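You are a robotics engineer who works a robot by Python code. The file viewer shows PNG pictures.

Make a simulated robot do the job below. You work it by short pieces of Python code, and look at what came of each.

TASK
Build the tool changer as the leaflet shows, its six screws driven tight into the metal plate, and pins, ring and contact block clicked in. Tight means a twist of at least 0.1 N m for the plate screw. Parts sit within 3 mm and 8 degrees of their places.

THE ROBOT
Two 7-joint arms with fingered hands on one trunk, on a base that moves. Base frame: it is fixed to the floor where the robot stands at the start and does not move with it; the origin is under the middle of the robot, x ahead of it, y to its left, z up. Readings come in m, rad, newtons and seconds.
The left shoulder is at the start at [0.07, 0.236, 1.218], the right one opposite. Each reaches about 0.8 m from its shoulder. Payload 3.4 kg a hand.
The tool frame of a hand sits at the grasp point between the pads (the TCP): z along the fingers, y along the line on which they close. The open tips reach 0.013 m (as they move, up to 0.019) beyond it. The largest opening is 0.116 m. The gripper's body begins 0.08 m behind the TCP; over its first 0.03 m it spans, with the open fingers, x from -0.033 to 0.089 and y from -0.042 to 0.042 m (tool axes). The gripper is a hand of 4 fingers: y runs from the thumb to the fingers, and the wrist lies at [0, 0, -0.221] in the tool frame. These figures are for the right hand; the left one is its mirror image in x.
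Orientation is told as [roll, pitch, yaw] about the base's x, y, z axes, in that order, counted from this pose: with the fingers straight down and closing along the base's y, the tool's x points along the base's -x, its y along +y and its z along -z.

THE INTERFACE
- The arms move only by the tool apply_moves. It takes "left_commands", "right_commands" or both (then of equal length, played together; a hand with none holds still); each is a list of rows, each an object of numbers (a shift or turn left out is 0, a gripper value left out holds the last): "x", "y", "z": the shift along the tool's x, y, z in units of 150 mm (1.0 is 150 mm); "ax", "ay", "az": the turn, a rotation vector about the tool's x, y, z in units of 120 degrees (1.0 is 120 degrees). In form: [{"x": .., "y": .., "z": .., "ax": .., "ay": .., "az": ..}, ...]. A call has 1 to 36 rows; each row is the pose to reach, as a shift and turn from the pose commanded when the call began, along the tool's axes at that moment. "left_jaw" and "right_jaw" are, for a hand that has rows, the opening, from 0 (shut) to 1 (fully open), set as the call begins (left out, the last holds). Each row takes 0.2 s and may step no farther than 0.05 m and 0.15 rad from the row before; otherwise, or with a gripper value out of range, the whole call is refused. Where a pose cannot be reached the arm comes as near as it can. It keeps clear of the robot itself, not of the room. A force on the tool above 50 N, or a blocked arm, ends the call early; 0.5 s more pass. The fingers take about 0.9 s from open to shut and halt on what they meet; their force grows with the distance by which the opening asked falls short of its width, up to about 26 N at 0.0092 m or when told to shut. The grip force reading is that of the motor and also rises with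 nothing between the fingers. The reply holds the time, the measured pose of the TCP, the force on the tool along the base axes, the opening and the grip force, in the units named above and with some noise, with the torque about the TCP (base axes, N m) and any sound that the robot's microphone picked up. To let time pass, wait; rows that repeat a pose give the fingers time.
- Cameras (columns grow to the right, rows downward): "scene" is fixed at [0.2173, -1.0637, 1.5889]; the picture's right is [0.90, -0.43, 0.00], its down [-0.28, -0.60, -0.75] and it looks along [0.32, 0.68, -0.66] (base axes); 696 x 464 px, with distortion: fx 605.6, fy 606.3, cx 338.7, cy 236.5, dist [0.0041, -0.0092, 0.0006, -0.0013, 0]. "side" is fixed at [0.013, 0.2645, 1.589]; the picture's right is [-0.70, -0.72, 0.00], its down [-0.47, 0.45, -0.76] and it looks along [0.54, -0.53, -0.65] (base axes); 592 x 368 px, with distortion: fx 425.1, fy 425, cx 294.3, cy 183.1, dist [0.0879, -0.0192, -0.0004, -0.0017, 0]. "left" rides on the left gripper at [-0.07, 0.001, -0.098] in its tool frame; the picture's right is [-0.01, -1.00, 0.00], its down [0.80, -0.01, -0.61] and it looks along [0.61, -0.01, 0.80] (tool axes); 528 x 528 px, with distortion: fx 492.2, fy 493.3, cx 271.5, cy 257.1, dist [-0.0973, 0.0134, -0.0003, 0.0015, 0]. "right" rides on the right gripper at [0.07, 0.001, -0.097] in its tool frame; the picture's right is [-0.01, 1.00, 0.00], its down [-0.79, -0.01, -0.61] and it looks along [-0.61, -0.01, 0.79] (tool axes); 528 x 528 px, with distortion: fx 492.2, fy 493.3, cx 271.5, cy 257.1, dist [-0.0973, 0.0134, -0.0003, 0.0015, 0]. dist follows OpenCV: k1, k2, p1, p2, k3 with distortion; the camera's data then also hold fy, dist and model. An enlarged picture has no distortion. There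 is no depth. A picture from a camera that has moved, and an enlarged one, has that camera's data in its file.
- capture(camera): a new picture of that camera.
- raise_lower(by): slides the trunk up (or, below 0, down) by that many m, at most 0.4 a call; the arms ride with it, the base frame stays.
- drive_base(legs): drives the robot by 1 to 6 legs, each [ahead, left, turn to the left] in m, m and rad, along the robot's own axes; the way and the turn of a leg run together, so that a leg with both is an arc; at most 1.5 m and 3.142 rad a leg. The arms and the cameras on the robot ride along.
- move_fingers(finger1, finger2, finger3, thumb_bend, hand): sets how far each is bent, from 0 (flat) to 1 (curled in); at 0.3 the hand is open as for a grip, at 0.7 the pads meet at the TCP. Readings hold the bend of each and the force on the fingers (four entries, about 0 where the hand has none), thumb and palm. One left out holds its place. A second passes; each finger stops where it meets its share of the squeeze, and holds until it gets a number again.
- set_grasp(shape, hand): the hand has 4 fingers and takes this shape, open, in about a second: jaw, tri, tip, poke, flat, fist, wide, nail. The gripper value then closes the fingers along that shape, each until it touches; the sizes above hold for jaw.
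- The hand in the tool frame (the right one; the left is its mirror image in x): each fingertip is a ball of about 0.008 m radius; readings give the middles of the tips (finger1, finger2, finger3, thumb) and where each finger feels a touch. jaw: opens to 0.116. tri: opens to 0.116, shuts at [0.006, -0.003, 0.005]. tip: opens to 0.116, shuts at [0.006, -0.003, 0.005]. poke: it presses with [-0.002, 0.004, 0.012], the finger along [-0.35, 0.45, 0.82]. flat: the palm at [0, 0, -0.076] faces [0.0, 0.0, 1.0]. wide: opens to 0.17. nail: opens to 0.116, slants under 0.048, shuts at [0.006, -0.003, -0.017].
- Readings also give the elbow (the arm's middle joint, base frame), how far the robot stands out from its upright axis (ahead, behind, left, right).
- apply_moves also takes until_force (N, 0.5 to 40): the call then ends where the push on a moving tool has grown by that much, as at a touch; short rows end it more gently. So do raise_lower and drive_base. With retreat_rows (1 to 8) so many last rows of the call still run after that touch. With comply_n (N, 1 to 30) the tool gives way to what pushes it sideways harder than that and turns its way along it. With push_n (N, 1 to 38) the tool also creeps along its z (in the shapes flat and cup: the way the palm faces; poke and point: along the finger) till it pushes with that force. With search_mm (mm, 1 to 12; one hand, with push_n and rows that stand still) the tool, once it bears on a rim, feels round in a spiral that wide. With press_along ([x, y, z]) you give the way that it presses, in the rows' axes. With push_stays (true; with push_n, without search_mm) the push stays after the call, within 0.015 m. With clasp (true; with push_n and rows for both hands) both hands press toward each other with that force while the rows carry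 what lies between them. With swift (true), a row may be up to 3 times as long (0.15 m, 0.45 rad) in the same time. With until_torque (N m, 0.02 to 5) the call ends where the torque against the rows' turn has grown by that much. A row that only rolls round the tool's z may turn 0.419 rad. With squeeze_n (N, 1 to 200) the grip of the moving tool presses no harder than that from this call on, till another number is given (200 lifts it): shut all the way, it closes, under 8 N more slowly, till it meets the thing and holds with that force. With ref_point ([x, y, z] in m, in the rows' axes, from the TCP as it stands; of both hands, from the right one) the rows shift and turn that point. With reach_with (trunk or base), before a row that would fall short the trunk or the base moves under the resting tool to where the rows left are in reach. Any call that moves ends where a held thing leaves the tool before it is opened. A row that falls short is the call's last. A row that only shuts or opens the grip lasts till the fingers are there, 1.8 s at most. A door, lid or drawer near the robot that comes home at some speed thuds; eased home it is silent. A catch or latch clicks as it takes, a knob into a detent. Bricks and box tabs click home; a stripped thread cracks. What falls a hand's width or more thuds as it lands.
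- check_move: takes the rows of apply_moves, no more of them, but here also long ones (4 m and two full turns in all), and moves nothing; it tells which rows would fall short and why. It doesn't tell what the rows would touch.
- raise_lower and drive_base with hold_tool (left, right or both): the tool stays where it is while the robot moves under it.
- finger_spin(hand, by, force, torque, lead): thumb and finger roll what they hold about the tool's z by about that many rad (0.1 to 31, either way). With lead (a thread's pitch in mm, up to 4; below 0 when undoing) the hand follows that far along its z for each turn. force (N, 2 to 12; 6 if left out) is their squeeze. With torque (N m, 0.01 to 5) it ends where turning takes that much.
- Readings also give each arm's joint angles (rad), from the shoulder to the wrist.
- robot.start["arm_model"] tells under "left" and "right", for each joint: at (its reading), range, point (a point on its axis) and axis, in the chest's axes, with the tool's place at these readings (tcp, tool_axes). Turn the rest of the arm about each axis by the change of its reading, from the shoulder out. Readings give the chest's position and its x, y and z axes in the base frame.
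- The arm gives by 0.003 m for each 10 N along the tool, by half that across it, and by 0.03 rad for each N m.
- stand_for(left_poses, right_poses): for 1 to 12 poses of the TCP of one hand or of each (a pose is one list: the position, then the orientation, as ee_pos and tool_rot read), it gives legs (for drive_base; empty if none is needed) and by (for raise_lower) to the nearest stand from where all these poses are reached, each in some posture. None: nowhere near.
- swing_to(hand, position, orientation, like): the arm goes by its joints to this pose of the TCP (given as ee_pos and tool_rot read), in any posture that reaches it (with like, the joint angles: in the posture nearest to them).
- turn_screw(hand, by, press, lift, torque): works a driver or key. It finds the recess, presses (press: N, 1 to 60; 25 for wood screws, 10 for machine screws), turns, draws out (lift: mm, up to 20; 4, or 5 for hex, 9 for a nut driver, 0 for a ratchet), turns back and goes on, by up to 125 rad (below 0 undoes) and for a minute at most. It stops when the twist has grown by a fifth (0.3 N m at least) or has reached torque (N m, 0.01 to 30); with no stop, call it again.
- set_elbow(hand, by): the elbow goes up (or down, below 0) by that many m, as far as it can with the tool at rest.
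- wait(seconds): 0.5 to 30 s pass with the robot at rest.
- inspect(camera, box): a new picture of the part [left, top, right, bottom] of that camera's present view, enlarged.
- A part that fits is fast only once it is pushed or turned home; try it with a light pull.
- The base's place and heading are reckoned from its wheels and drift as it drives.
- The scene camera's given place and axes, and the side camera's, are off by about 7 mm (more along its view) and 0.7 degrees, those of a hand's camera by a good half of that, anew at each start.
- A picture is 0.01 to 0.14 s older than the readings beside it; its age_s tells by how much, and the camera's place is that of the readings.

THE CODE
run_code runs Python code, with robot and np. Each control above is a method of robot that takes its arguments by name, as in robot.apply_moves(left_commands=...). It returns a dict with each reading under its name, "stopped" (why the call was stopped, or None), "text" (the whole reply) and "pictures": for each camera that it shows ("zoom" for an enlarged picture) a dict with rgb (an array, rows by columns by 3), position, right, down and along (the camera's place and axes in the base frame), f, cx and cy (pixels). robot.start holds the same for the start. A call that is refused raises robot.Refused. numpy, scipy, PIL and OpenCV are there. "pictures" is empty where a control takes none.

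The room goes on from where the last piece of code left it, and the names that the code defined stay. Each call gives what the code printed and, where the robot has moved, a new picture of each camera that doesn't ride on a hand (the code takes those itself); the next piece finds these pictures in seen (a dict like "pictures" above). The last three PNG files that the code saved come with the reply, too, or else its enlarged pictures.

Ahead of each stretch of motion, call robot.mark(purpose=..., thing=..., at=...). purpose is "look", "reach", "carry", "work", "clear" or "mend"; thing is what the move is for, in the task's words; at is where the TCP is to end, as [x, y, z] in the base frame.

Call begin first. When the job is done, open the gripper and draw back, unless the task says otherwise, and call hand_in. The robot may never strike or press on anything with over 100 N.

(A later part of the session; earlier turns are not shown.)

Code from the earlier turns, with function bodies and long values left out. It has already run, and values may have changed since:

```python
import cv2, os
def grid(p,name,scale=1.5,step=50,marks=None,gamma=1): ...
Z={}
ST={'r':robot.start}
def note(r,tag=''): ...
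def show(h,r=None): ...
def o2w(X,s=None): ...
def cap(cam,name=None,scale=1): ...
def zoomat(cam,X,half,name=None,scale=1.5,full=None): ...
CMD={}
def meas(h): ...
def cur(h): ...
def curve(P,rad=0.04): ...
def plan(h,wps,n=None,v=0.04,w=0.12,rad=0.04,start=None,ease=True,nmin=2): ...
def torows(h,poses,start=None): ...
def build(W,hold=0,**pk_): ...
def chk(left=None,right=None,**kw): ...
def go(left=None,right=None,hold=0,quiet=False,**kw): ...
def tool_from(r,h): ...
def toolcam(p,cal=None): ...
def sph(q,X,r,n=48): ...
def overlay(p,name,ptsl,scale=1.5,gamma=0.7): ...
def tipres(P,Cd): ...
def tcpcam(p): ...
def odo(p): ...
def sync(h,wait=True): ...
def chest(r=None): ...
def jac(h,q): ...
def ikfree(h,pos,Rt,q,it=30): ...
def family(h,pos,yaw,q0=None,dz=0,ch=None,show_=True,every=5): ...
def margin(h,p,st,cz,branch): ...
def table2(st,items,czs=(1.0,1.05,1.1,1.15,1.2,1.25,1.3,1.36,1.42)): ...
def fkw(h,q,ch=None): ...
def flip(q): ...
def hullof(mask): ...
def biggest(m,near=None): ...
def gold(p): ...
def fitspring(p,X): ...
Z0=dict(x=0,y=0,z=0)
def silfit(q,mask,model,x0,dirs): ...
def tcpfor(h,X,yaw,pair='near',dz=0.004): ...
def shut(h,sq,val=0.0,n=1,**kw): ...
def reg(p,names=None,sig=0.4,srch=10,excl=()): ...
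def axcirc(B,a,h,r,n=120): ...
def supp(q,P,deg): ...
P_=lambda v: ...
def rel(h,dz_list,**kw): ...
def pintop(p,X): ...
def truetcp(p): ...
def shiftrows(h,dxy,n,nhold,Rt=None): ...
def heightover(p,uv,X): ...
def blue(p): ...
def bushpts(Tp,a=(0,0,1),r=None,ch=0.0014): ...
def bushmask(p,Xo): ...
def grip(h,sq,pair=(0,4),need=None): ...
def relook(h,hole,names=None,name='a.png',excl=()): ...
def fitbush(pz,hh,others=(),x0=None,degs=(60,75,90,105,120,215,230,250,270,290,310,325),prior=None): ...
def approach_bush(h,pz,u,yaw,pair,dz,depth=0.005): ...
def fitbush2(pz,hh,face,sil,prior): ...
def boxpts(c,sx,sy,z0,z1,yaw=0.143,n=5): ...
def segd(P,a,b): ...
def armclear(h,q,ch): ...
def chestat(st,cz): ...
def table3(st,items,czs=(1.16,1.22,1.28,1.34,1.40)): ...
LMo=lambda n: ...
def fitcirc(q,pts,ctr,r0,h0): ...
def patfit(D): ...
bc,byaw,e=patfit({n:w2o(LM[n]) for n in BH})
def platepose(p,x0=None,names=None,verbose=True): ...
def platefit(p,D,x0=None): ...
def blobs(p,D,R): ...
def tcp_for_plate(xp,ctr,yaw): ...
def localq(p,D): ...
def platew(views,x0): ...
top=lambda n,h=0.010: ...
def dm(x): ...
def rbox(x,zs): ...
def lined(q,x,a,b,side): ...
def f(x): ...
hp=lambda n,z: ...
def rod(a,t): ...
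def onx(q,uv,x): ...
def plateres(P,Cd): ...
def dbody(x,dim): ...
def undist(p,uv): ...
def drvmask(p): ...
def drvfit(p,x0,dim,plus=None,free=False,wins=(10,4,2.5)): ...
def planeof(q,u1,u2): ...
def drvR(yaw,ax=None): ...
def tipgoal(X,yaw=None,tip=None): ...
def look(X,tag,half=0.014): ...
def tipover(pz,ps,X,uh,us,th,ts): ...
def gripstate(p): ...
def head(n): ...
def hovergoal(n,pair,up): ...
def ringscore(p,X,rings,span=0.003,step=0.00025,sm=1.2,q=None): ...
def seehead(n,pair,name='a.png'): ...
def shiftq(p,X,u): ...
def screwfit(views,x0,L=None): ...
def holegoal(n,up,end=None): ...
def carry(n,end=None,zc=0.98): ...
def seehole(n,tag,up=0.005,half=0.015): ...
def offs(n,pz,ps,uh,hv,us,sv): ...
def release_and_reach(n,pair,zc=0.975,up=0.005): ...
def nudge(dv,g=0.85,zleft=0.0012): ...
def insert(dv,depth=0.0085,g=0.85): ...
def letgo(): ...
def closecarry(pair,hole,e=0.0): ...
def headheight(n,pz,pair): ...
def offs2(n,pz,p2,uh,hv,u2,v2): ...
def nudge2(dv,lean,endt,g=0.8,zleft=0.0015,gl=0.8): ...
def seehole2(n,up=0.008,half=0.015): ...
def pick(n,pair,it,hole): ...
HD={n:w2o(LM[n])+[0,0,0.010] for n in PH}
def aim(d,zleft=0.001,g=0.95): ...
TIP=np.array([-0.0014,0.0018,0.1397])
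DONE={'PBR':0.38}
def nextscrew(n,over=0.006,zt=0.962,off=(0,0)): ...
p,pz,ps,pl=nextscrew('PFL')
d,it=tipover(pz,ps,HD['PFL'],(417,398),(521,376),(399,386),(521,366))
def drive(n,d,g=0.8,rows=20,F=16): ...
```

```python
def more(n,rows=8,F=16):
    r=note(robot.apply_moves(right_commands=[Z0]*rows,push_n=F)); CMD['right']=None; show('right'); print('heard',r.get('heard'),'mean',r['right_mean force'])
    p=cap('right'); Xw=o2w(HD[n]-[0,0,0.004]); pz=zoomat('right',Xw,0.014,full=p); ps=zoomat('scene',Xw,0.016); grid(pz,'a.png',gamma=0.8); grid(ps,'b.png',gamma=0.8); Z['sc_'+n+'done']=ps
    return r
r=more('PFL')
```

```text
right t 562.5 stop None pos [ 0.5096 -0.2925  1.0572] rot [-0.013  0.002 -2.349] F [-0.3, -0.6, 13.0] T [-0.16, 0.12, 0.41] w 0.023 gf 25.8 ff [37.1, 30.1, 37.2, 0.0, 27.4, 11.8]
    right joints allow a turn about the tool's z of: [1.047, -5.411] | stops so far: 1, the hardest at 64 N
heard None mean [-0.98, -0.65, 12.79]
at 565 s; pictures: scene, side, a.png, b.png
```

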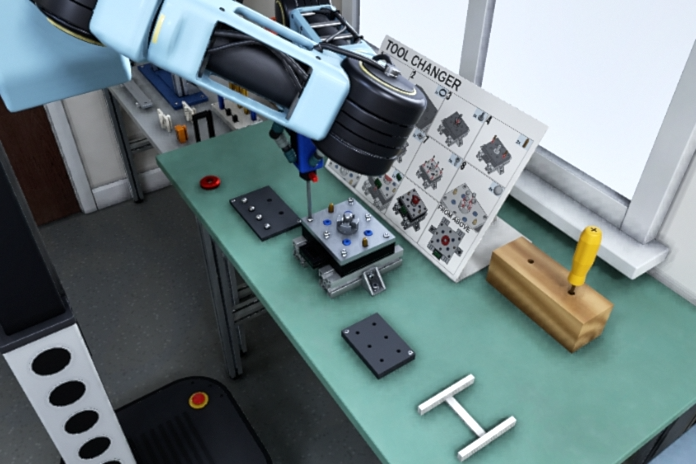

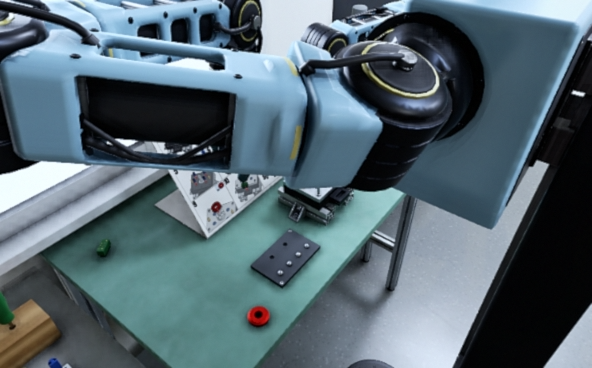

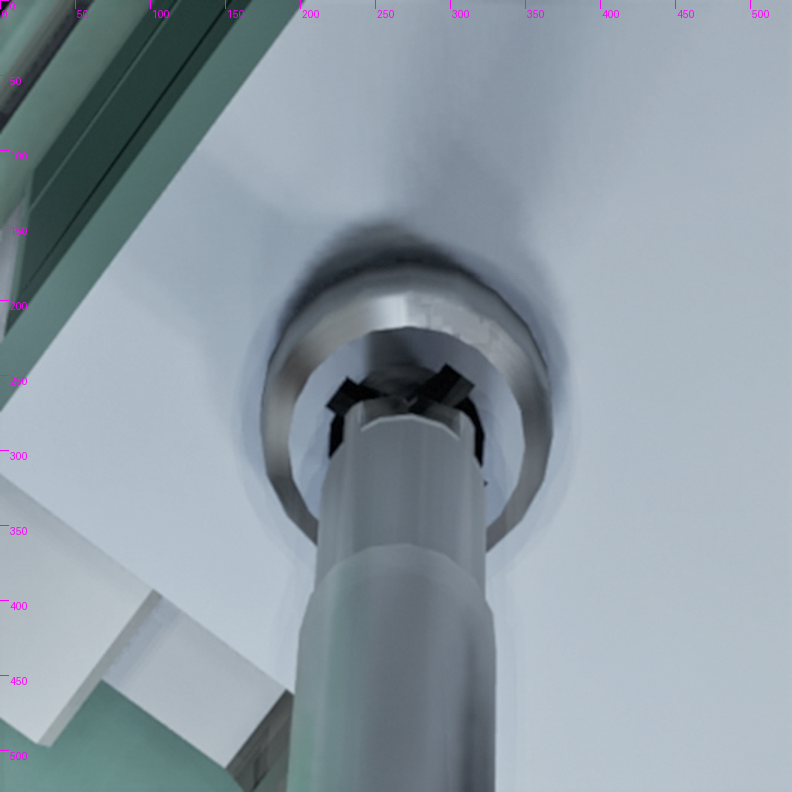

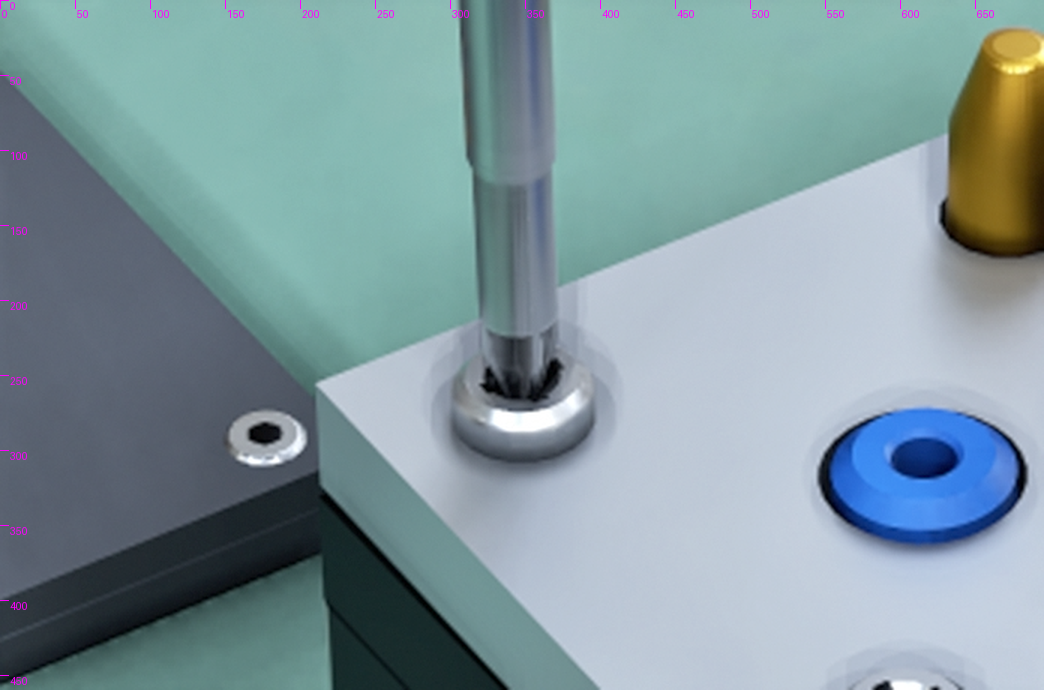

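```python
DONE['PFL']=0.41; TIP=np.array([-0.0018,0.0024,0.1385])
def nextscrew(n,over=0.004,zt=0.962,off=(0,0)):
    r=ST['r']; Fz=r['right_force'][2]+3.0; T,Rt=cur('right'); T=T-[0,0,0.00042*Fz]; CMD['right']=(T,Rt)
    tip=T+Rt@TIP; X=HD[n]+np.r_[off,0]; u=(X-tip)[:2]; L=np.linalg.norm(u); u=np.r_[u/L,0]
    W=[(T+[0,0,0.012],None),(T+[0,0,0.024],None),tipgoal(np.r_[(tip+u*0.015)[:2],zt]),tipgoal(np.r_[(X-u*0.012)[:2],zt]),tipgoal(X+[0,0,over+0.010]),tipgoal(X+[0,0,over])]
    robot.mark(purpose='carry',thing='electric driver',at=[float(v) for v in W[-1][0]])
    r=go(right=W,v=0.018,rad=0.008,quiet=True); print(r['stopped'],r.get('heard'),r['right_force'],r['right_wrist_torque'])
    p,pz,ps=look(HD[n]+[0,0,0.002],n+'0',half=0.014); return p,pz,ps
p,pz,ps=nextscrew('PBL',zt=0.952)
```

```text
None None [0.8, -0.6, -2.9] [-0.03, 0.02, 0.01]
right TCPcam [ 0.5941 -0.2797  1.0739] [-0.0165  0.0028 -2.3533] reading [ 0.5944 -0.281   1.0736] F [0.3, 0.1, -2.6]
grip [ 16.5  16.2 -18.  -16.1] [34.6, 29.8, 33.2, 0.1, 28.6, 7.3]
at 569 s; pictures: scene, side, a.png, b.png
```

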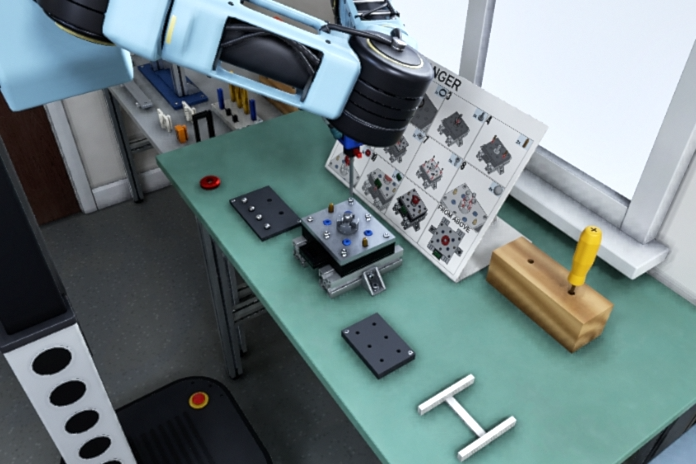

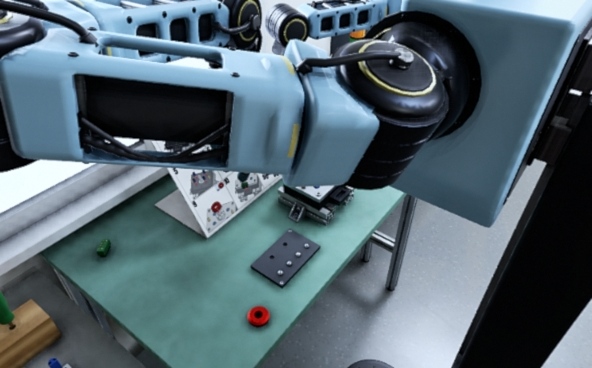

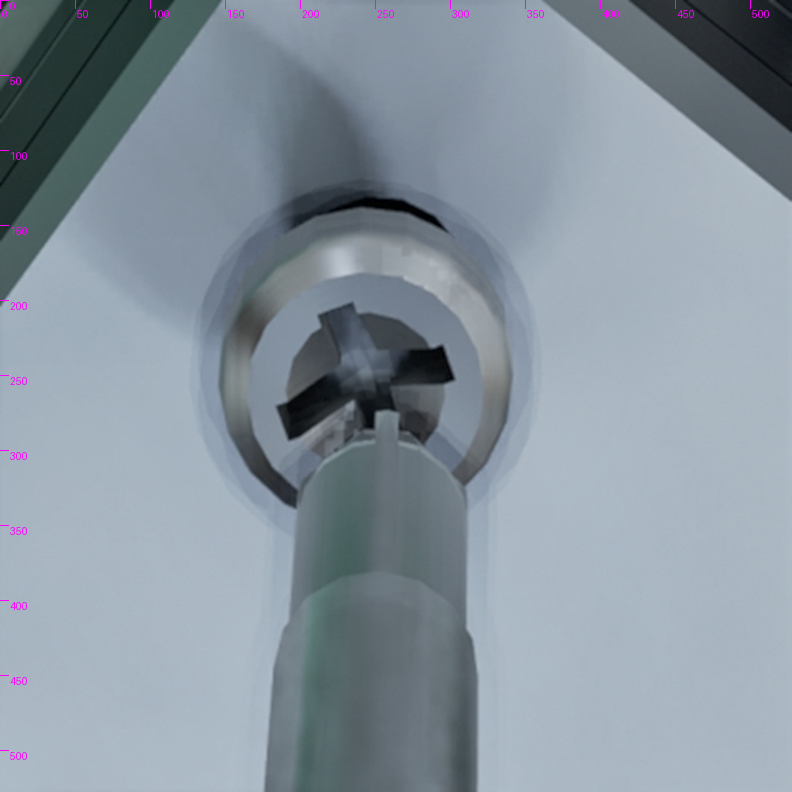

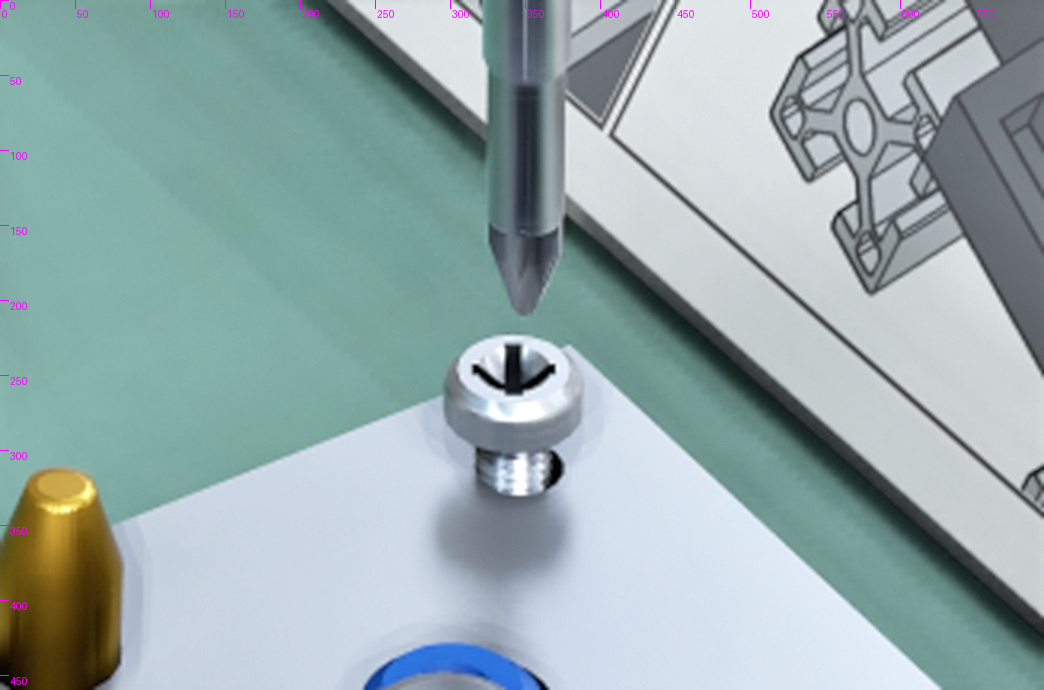

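```python
d,it=tipover(pz,ps,HD['PBL'],(366,388),(513,369),(383,468),(525,311))
r=drive('PBL',d,g=0.6,rows=28)
```

```text
tip-target mm [ 0.12 -1.12  6.42] [0.25, 0.25] cam shifts [ 1.1 -0.3] [ 0.6 -0.3] tip in tool [ -3.1   3.6 139.4]
right t 570.1 stop None pos [ 0.5948 -0.2799  1.0653] rot [-0.017  0.    -2.355] F [-0.3, 0.1, -0.8] T [-0.05, 0.13, 0.0] w 0.0228 gf 26.1 ff [33.9, 30.2, 34.1, 0.0, 28.8, 8.0]
    right joints allow a turn about the tool's z of: [1.396, -5.061] | stops so far: 1, the hardest at 64 N
right t 575.9 stop None pos [ 0.5959 -0.2807  1.0578] rot [-0.015  0.001 -2.35 ] F [-0.8, 0.3, 14.9] T [-0.08, 0.2, 0.02] w 0.0231 gf 26.0 ff [34.8, 31.1, 35.2, 0.0, 29.2, 12.1]
    right joints allow a turn about the tool's z of: [1.047, -5.061] | stops so far: 1, the hardest at 64 N
heard None mean [-0.91, -0.17, 10.73]
at 578 s; pictures: scene, side, a.png, b.png
```

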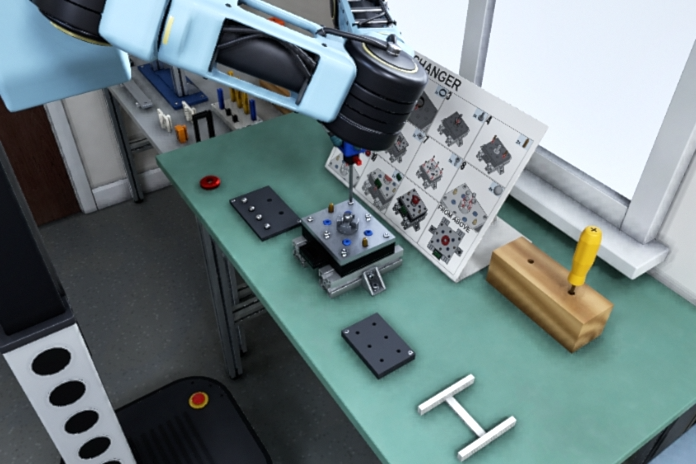

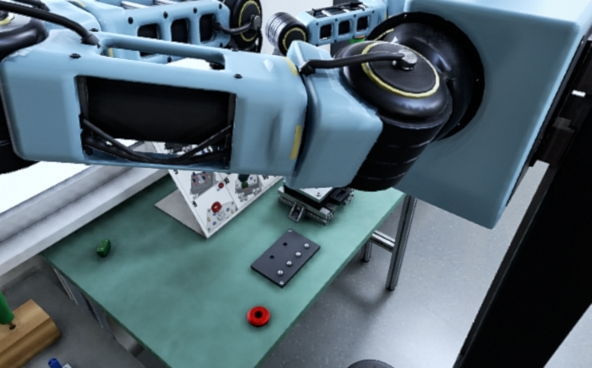

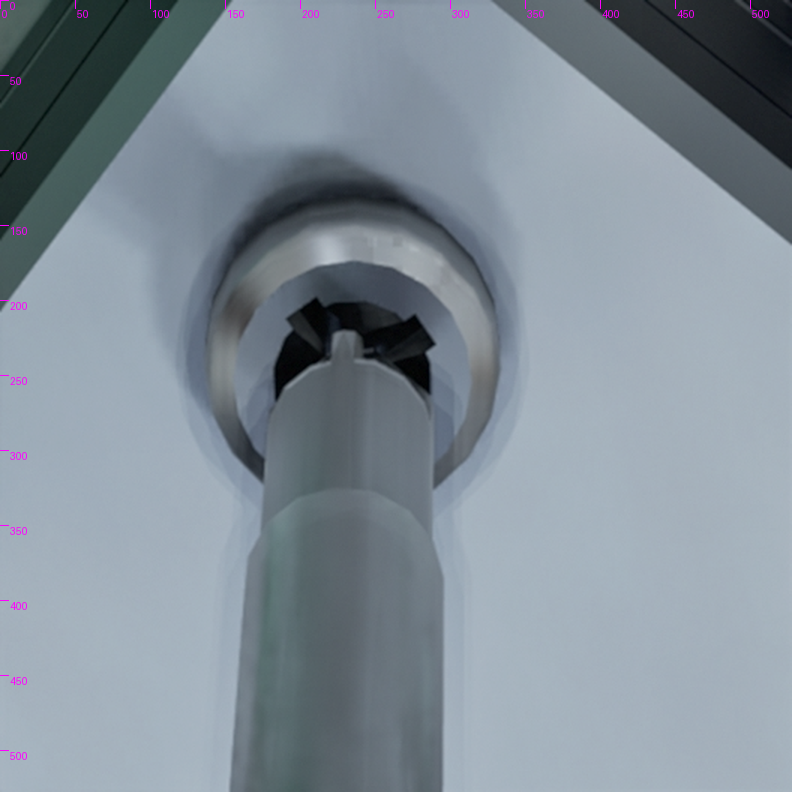

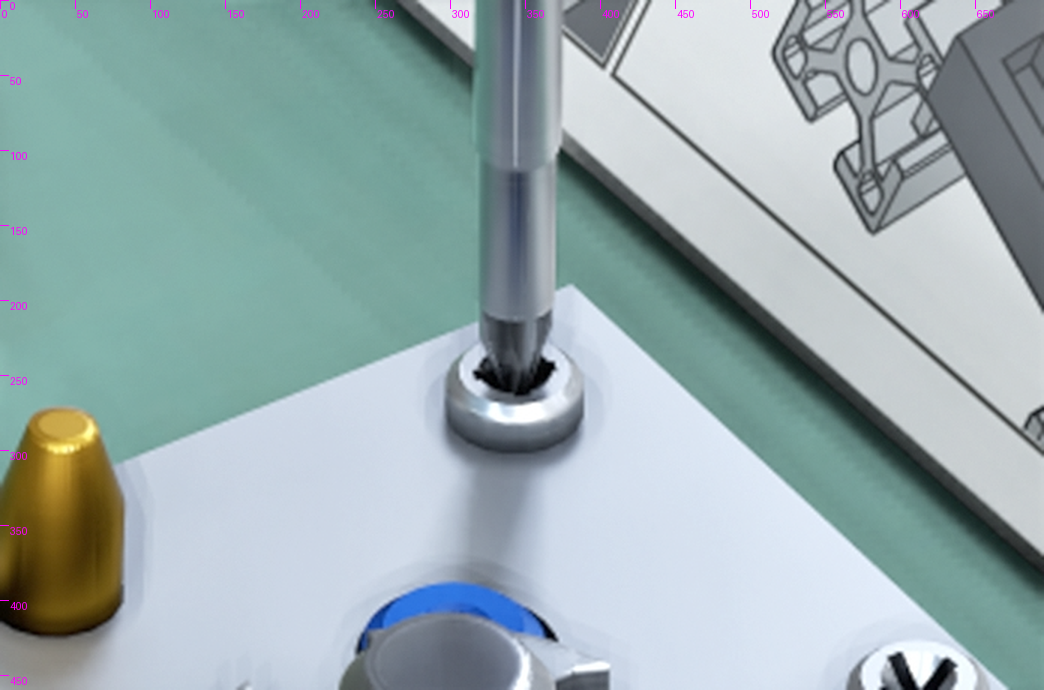

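```python
ims=[]
for i in range(4):
    pz=zoomat('right',o2w(HD['PBL']-[0,0,0.006]),0.008,full=p if i==99 else None); rr=ST['r']
    print(rr['t'],rr['right_force'],rr['right_wrist_torque']); ims.append(cv2.resize(pz['rgb'],(396,396)))
from PIL import Image
Image.fromarray(np.vstack([np.hstack(ims[:2]),np.hstack(ims[2:])]).astype(np.uint8)).save('a.png')
```

```text
575.9 [-0.8, 0.3, 14.9] [-0.08, 0.2, 0.02]
575.9 [-0.8, 0.3, 14.9] [-0.08, 0.2, 0.02]
575.9 [-0.8, 0.3, 14.9] [-0.08, 0.2, 0.02]
575.9 [-0.8, 0.3, 14.9] [-0.08, 0.2, 0.02]
at 584 s; pictures: a.png
```

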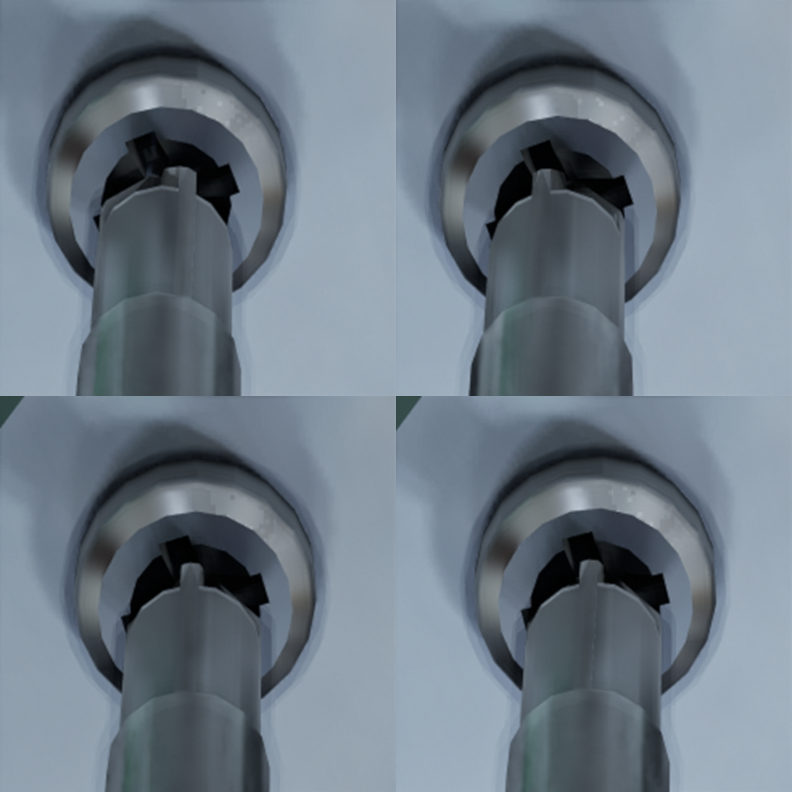

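```python
DONE['PBL']='ratchet'; TIP=np.array([-0.0028,0.0033,0.139])
def nextscrew(n,over=0.004,zt=0.962,off=(0,0)):
    r=ST['r']; Fz=r['right_force'][2]+3.0; T,Rt=cur('right'); T=T-[0,0,0.00032*Fz]; CMD['right']=(T,Rt)
    tip=T+Rt@TIP; X=HD[n]+np.r_[off,0]; u=(X-tip)[:2]; L=np.linalg.norm(u); u=np.r_[u/L,0]
    W=[(T+[0,0,0.012],None),(T+[0,0,0.024],None),tipgoal(np.r_[(tip+u*0.015)[:2],zt]),tipgoal(np.r_[(X-u*0.012)[:2],zt]),tipgoal(X+[0,0,over+0.010]),tipgoal(X+[0,0,over])]
    robot.mark(purpose='carry',thing='electric driver',at=[float(v) for v in W[-1][0]])
    r=go(right=W,v=0.018,rad=0.008,quiet=True); print(r['stopped'],r.get('heard'),r['right_force'],r['right_wrist_torque'])
    p,pz,ps=look(HD[n]+[0,0,0.002],n+'0',half=0.014); return p,pz,ps
AX=np.array([-0.005,0.016,1.0]); AX/=np.linalg.norm(AX)
p,pz,ps=nextscrew('PFR',zt=0.962)
pa=zoomat('scene',o2w(bc)+[0,0,0.015],0.085); grid(pa,'c.png',gamma=0.9)
```

```text
None None [0.1, -0.3, -3.4] [0.0, 0.01, 0.0]
right TCPcam [ 0.5242 -0.3986  1.073 ] [-0.0175  0.0017 -2.3552] reading [ 0.5227 -0.399   1.0709] F [-0.5, 0.2, -2.3]
grip [ 16.5  16.2 -18.  -16.1] [33.7, 30.1, 33.2, 0.0, 29.3, 7.4]
at 588 s; pictures: scene, side, a.png, b.png, c.png
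```

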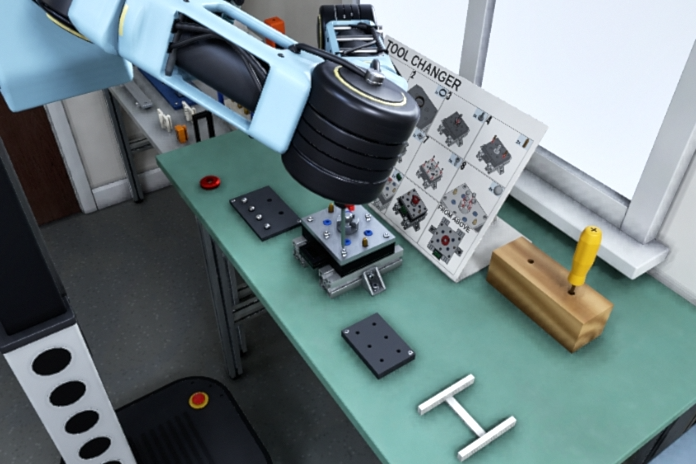

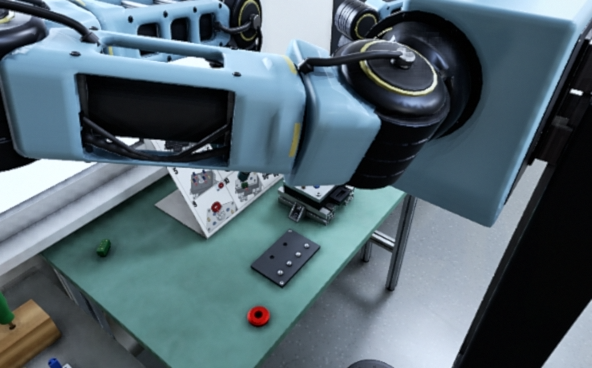

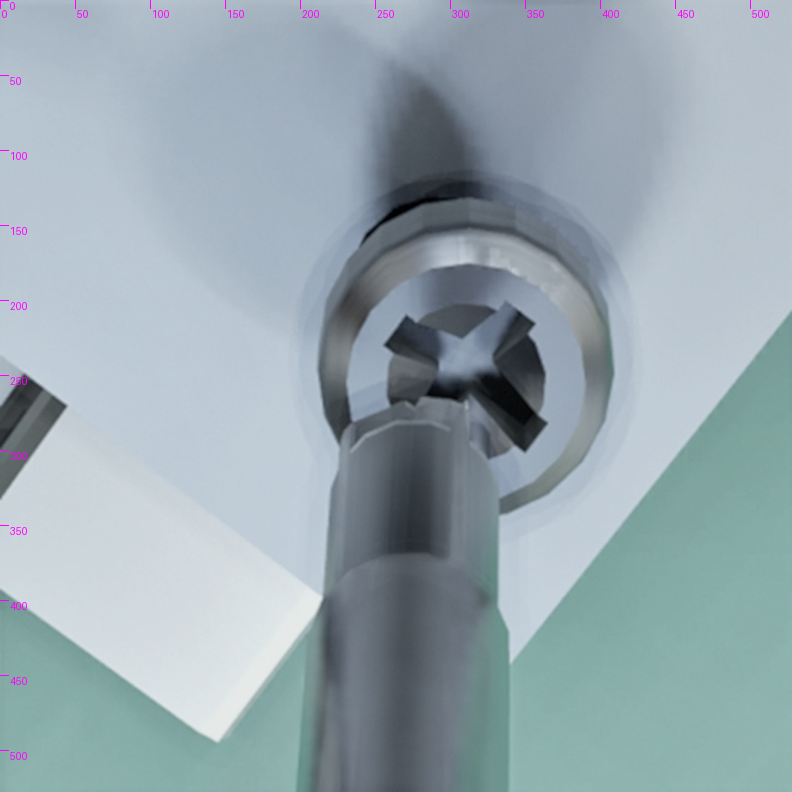

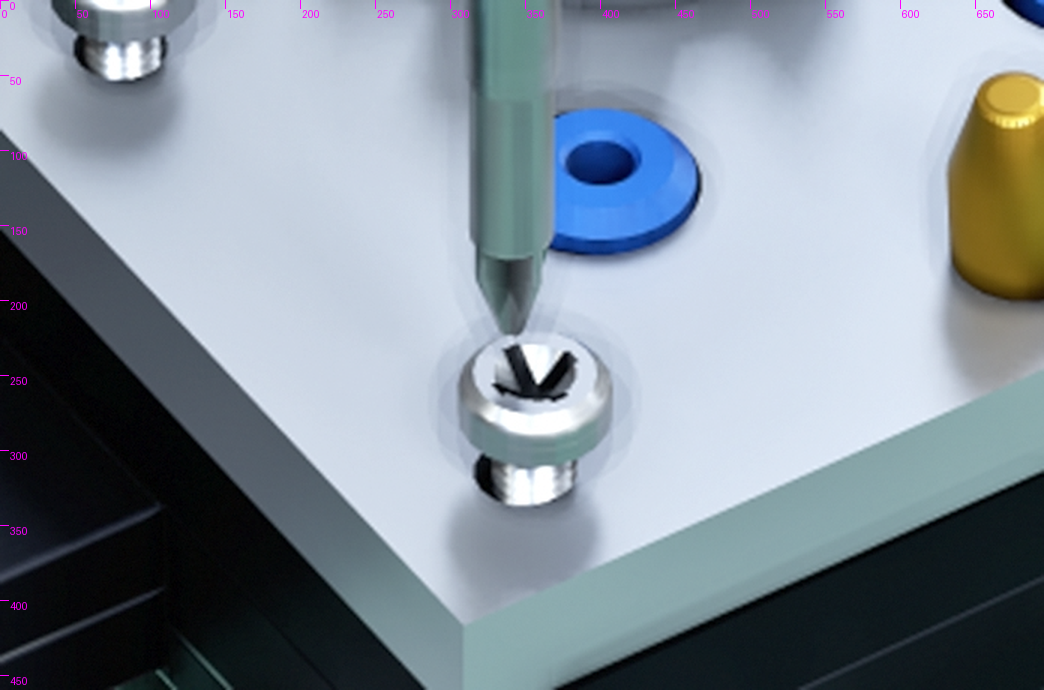

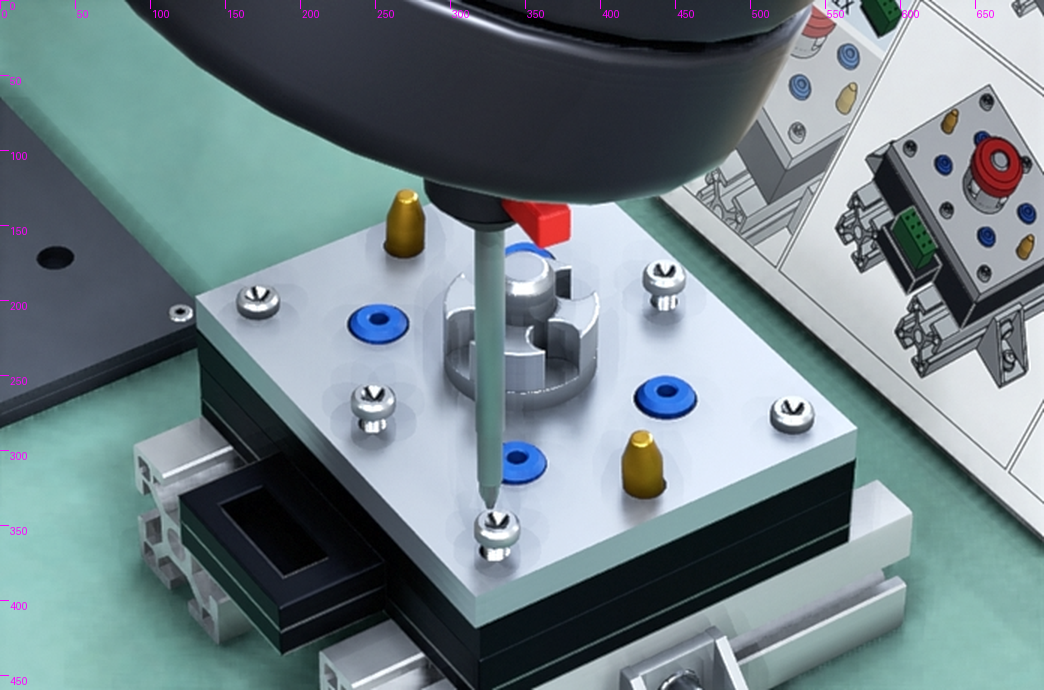

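```python
d,it=tipover(pz,ps,HD['PFR'],(466,381),(535,372),(416,450),(512,331))
def drive2(n,d,g=0.8,rows=21,F=16):
    T,Rt=CMD['right']; dd=np.array([-g*d[0],-g*d[1],0]); dz=max(0.001,d[2]+0.002)
    robot.mark(purpose='work',thing='screw',at=[float(v) for v in T+dd-[0,0,dz+0.007]])
    PS=[(T+dd*0.8-[0,0,dz*0.25],Rt),(T+dd-[0,0,dz*0.6],Rt),(T+dd-[0,0,dz],Rt)]
    r=note(robot.apply_moves(right_commands=torows('right',PS),until_force=4)); CMD['right']=None; show('right'); best=0
    for k in range(7):
        r=note(robot.apply_moves(right_commands=[Z0]*(rows if k==0 else 2),push_n=F)); CMD['right']=None
        tz=r['right_wrist_torque'][2]; best=max(best,tz); print(k,r['t'],r['right_ee_pos'],r['right_force'],r['right_wrist_torque'],r.get('heard'),r['stopped'])
        if tz>0.2 or r['stopped']: break
    DONE[n]=best; return r,best>0.2 and r['right_ee_pos'][2]<1.0600
r,ok=drive2('PFR',d,g=0.8)
if ok:
    p,pz,ps=nextscrew('PBM',zt=0.96)
    pa=zoomat('scene',o2w(bc)+[0,0,0.015],0.085); grid(pa,'c.png',gamma=0.9)
else:
    p=cap('right'); Xw=o2w(HD['PFR']-[0,0,0.004]); pz=zoomat('right',Xw,0.014,full=p); ps=zoomat('scene',Xw,0.016); grid(pz,'a.png',gamma=0.8); grid(ps,'b.png',gamma=0.8)
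```

```text
tip-target mm [-1.86  0.42  4.3 ] [0.22, 0.22] cam shifts [-2.5  0. ] [-0.9 -0.4] tip in tool [ -3.6   3.6 140.9]
right t 588.8 stop None pos [ 0.5222 -0.3985  1.0643] rot [-0.013  0.004 -2.356] F [1.1, -0.4, 0.1] T [-0.16, -0.04, 0.01] w 0.0227 gf 25.7 ff [34.2, 31.1, 33.1, 0.0, 29.4, 8.2]
    right joints allow a turn about the tool's z of: [1.047, -5.061] | stops so far: 1, the hardest at 64 N
0 593.3 [0.5231, -0.3978, 1.0589] [0.5, -1.3, 10.0] [-0.22, -0.01, 0.17] None None
1 594.2 [0.5228, -0.3978, 1.0588] [0.3, -1.9, 13.2] [-0.21, -0.01, 0.23] None None
None None [1.0, 0.6, -2.8] [0.0, 0.01, 0.0]
right TCPcam [ 0.6023 -0.3337  1.0698] [-0.0235  0.0073 -2.3547] reading [ 0.6025 -0.3358  1.0696] F [-0.1, -0.5, -3.1]
grip [ 16.5  16.2 -18.  -16.1] [34.1, 30.6, 33.2, 0.0, 30.0, 6.4]
at 598 s; pictures: scene, side, a.png, b.png, c.png
```

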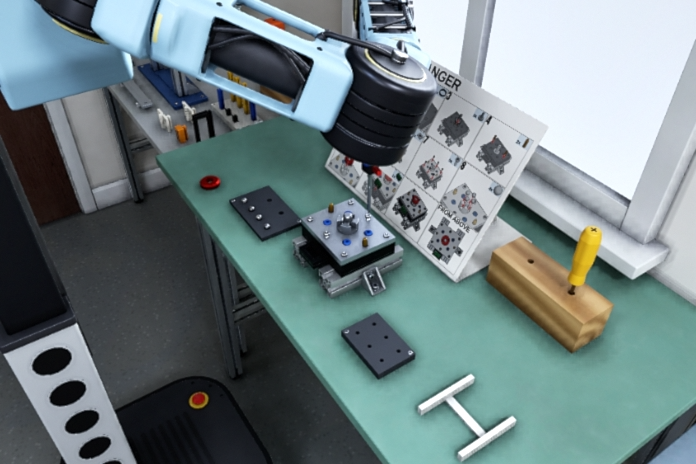

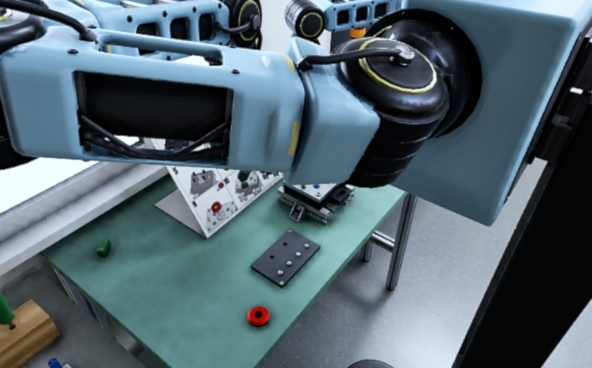

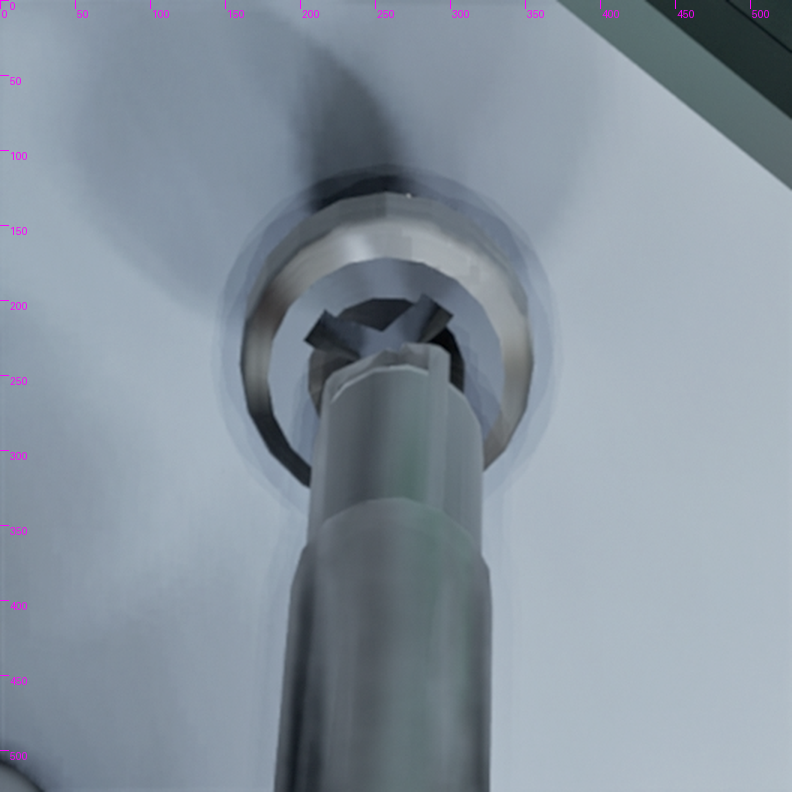

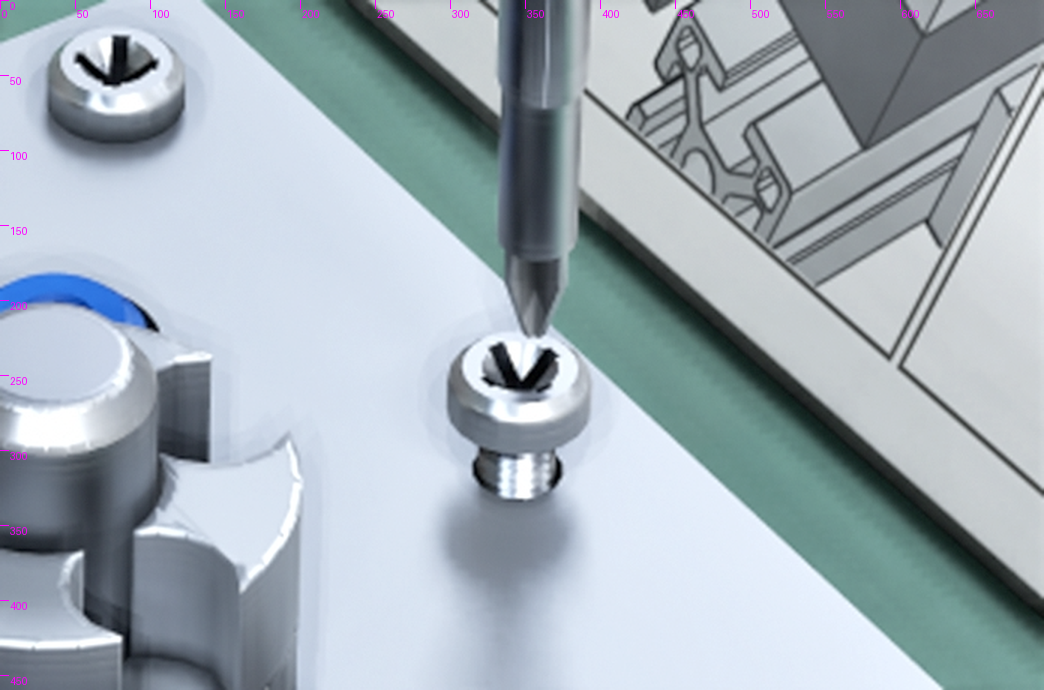

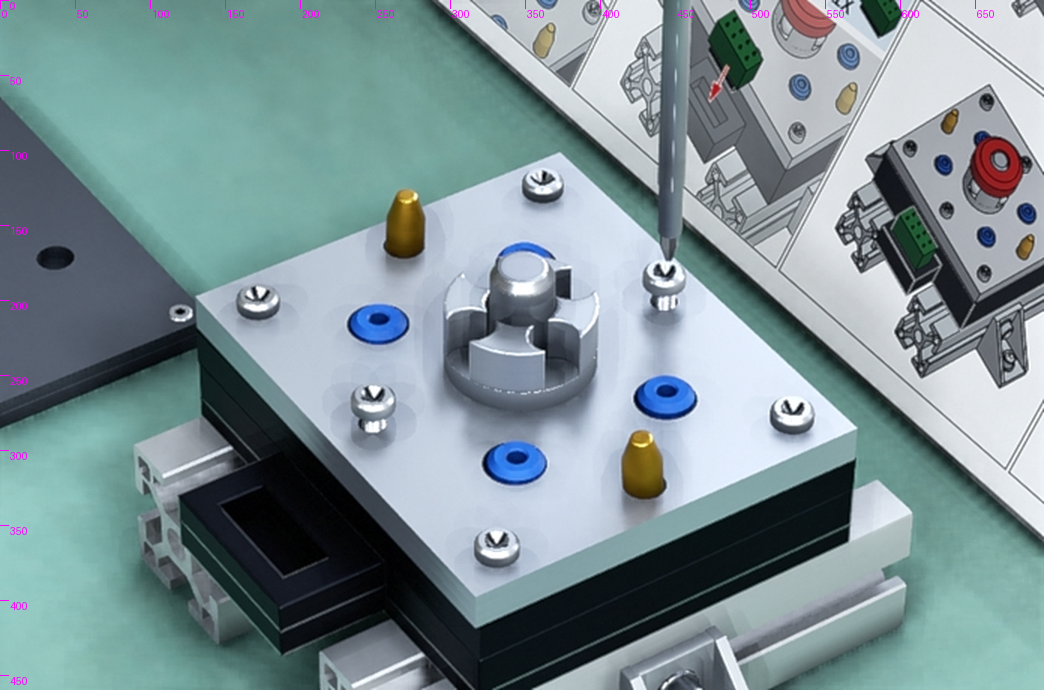

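```python
d,it=tipover(pz,ps,HD['PBM'],(386,375),(520,368),(397,394),(535,333))
r,ok=drive2('PBM',d,g=0.9,rows=23)
if ok:
    TIP=np.array([-0.0035,0.0038,0.1395]); p,pz,ps=nextscrew('PFM',zt=0.962)
    pa=zoomat('scene',o2w(bc)+[0,0,0.015],0.085); grid(pa,'c.png',gamma=0.9)
else:
    p=cap('right'); Xw=o2w(HD['PBM']-[0,0,0.004]); pz=zoomat('right',Xw,0.014,full=p); ps=zoomat('scene',Xw,0.016); grid(pz,'a.png',gamma=0.8); grid(ps,'b.png',gamma=0.8)
```

```text
tip-target mm [ 0.79 -0.16  3.27] [0.25, 0.25] cam shifts [0.4 0.2] [ 0.1 -0.2] tip in tool [ -2.8   4.1 138.8]
right t 599.0 stop None pos [ 0.6021 -0.3342  1.0652] rot [-0.021  0.007 -2.355] F [-0.5, -0.8, -2.4] T [-0.1, 0.1, -0.04] w 0.0227 gf 25.9 ff [33.8, 30.9, 33.6, 0.0, 29.8, 6.8]
    right joints allow a turn about the tool's z of: [1.047, -4.887] | stops so far: 1, the hardest at 64 N
0 603.8 [0.6027, -0.3328, 1.0591] [-0.7, -1.6, 13.8] [-0.2, 0.04, 0.02] None None
1 604.8 [0.6026, -0.3327, 1.0591] [-0.5, -1.5, 15.8] [-0.26, 0.05, 0.02] None None
2 605.6 [0.6025, -0.3328, 1.059] [-0.8, -1.7, 14.1] [-0.16, 0.04, 0.01] None None
3 606.5 [0.6024, -0.3327, 1.059] [0.3, -0.5, 15.6] [-0.21, 0.07, 0.03] None None
4 607.5 [0.6023, -0.3327, 1.059] [0.2, -1.6, 15.1] [-0.21, 0.07, 0.01] None None
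5 608.4 [0.6024, -0.3328, 1.059] [-0.3, -1.3, 16.0] [-0.18, 0.07, 0.04] None None
6 609.3 [0.6009, -0.3336, 1.0572] [-0.5, -1.1, 12.9] [-0.22, 0.05, 0.07] None None
at 612 s; pictures: scene, side, a.png, b.png
```

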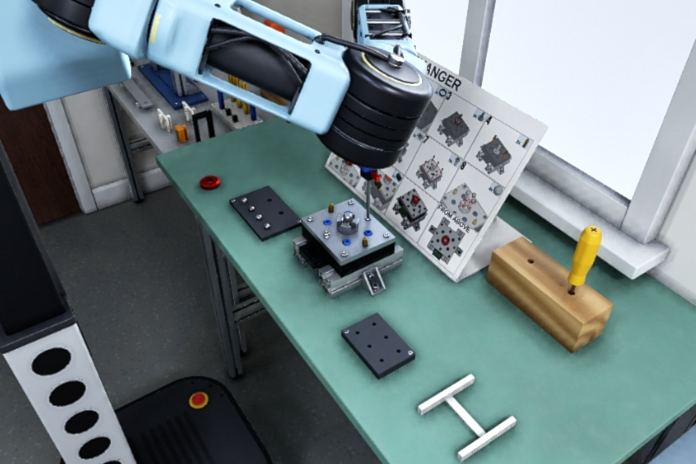

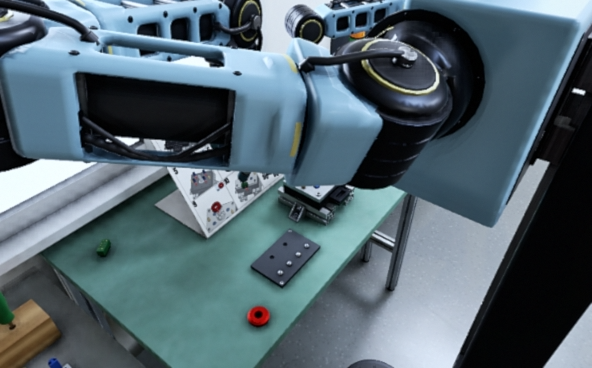

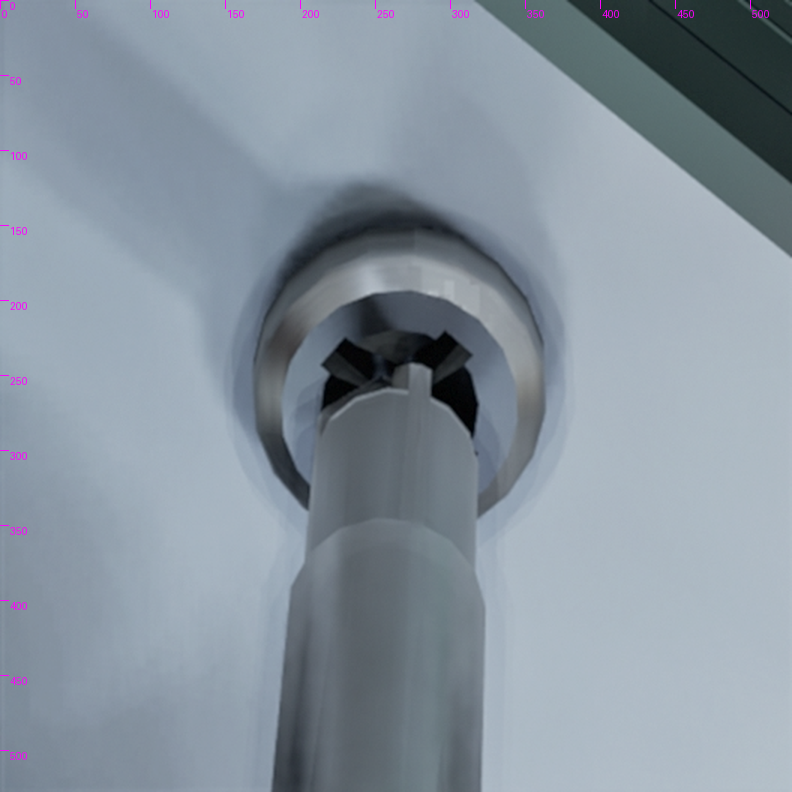

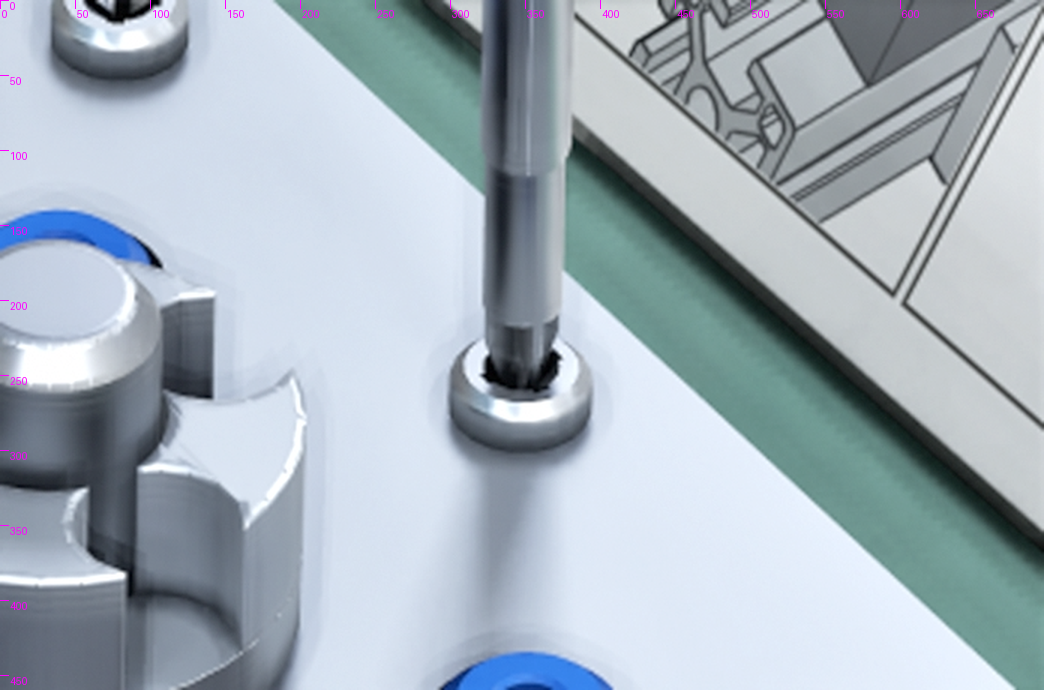

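```python
def ease(F=5):
    r=note(robot.apply_moves(right_commands=[Z0]*3,push_n=F)); CMD['right']=None; print('ease',r['t'],r['right_ee_pos'],r['right_force'],r['right_wrist_torque']); return r
def torq(F=18,rows=16,tq=0.2):
    R_=[dict(Z0,az=0.004*(i+1)/rows) for i in range(rows)]
    r=note(robot.apply_moves(right_commands=R_,push_n=F,until_torque=tq)); CMD['right']=None
    print('torq',r['t'],r['right_ee_pos'],r['right_force'],r['right_wrist_torque'],r.get('heard'),'|',r['stopped']); return r
r=ease(); r=torq()
r2=ease()
p=cap('right'); Xw=o2w(HD['PBM']-[0,0,0.004]); pz=zoomat('right',Xw,0.014,full=p); ps=zoomat('scene',Xw,0.016); grid(pz,'a.png',gamma=0.8); grid(ps,'b.png',gamma=0.8)
```

```text
ease 614.4 [0.6012, -0.3339, 1.0573] [-0.5, -0.4, 1.5] [-0.12, 0.03, 0.28]
torq 618.5 [0.6009, -0.3332, 1.057] [0.2, -0.7, 14.9] [-0.19, 0.12, 0.3] None | None
ease 619.6 [0.6013, -0.334, 1.0573] [-0.7, 0.0, 0.9] [-0.01, 0.01, 0.17]
at 620 s; pictures: scene, side, a.png, b.png
```

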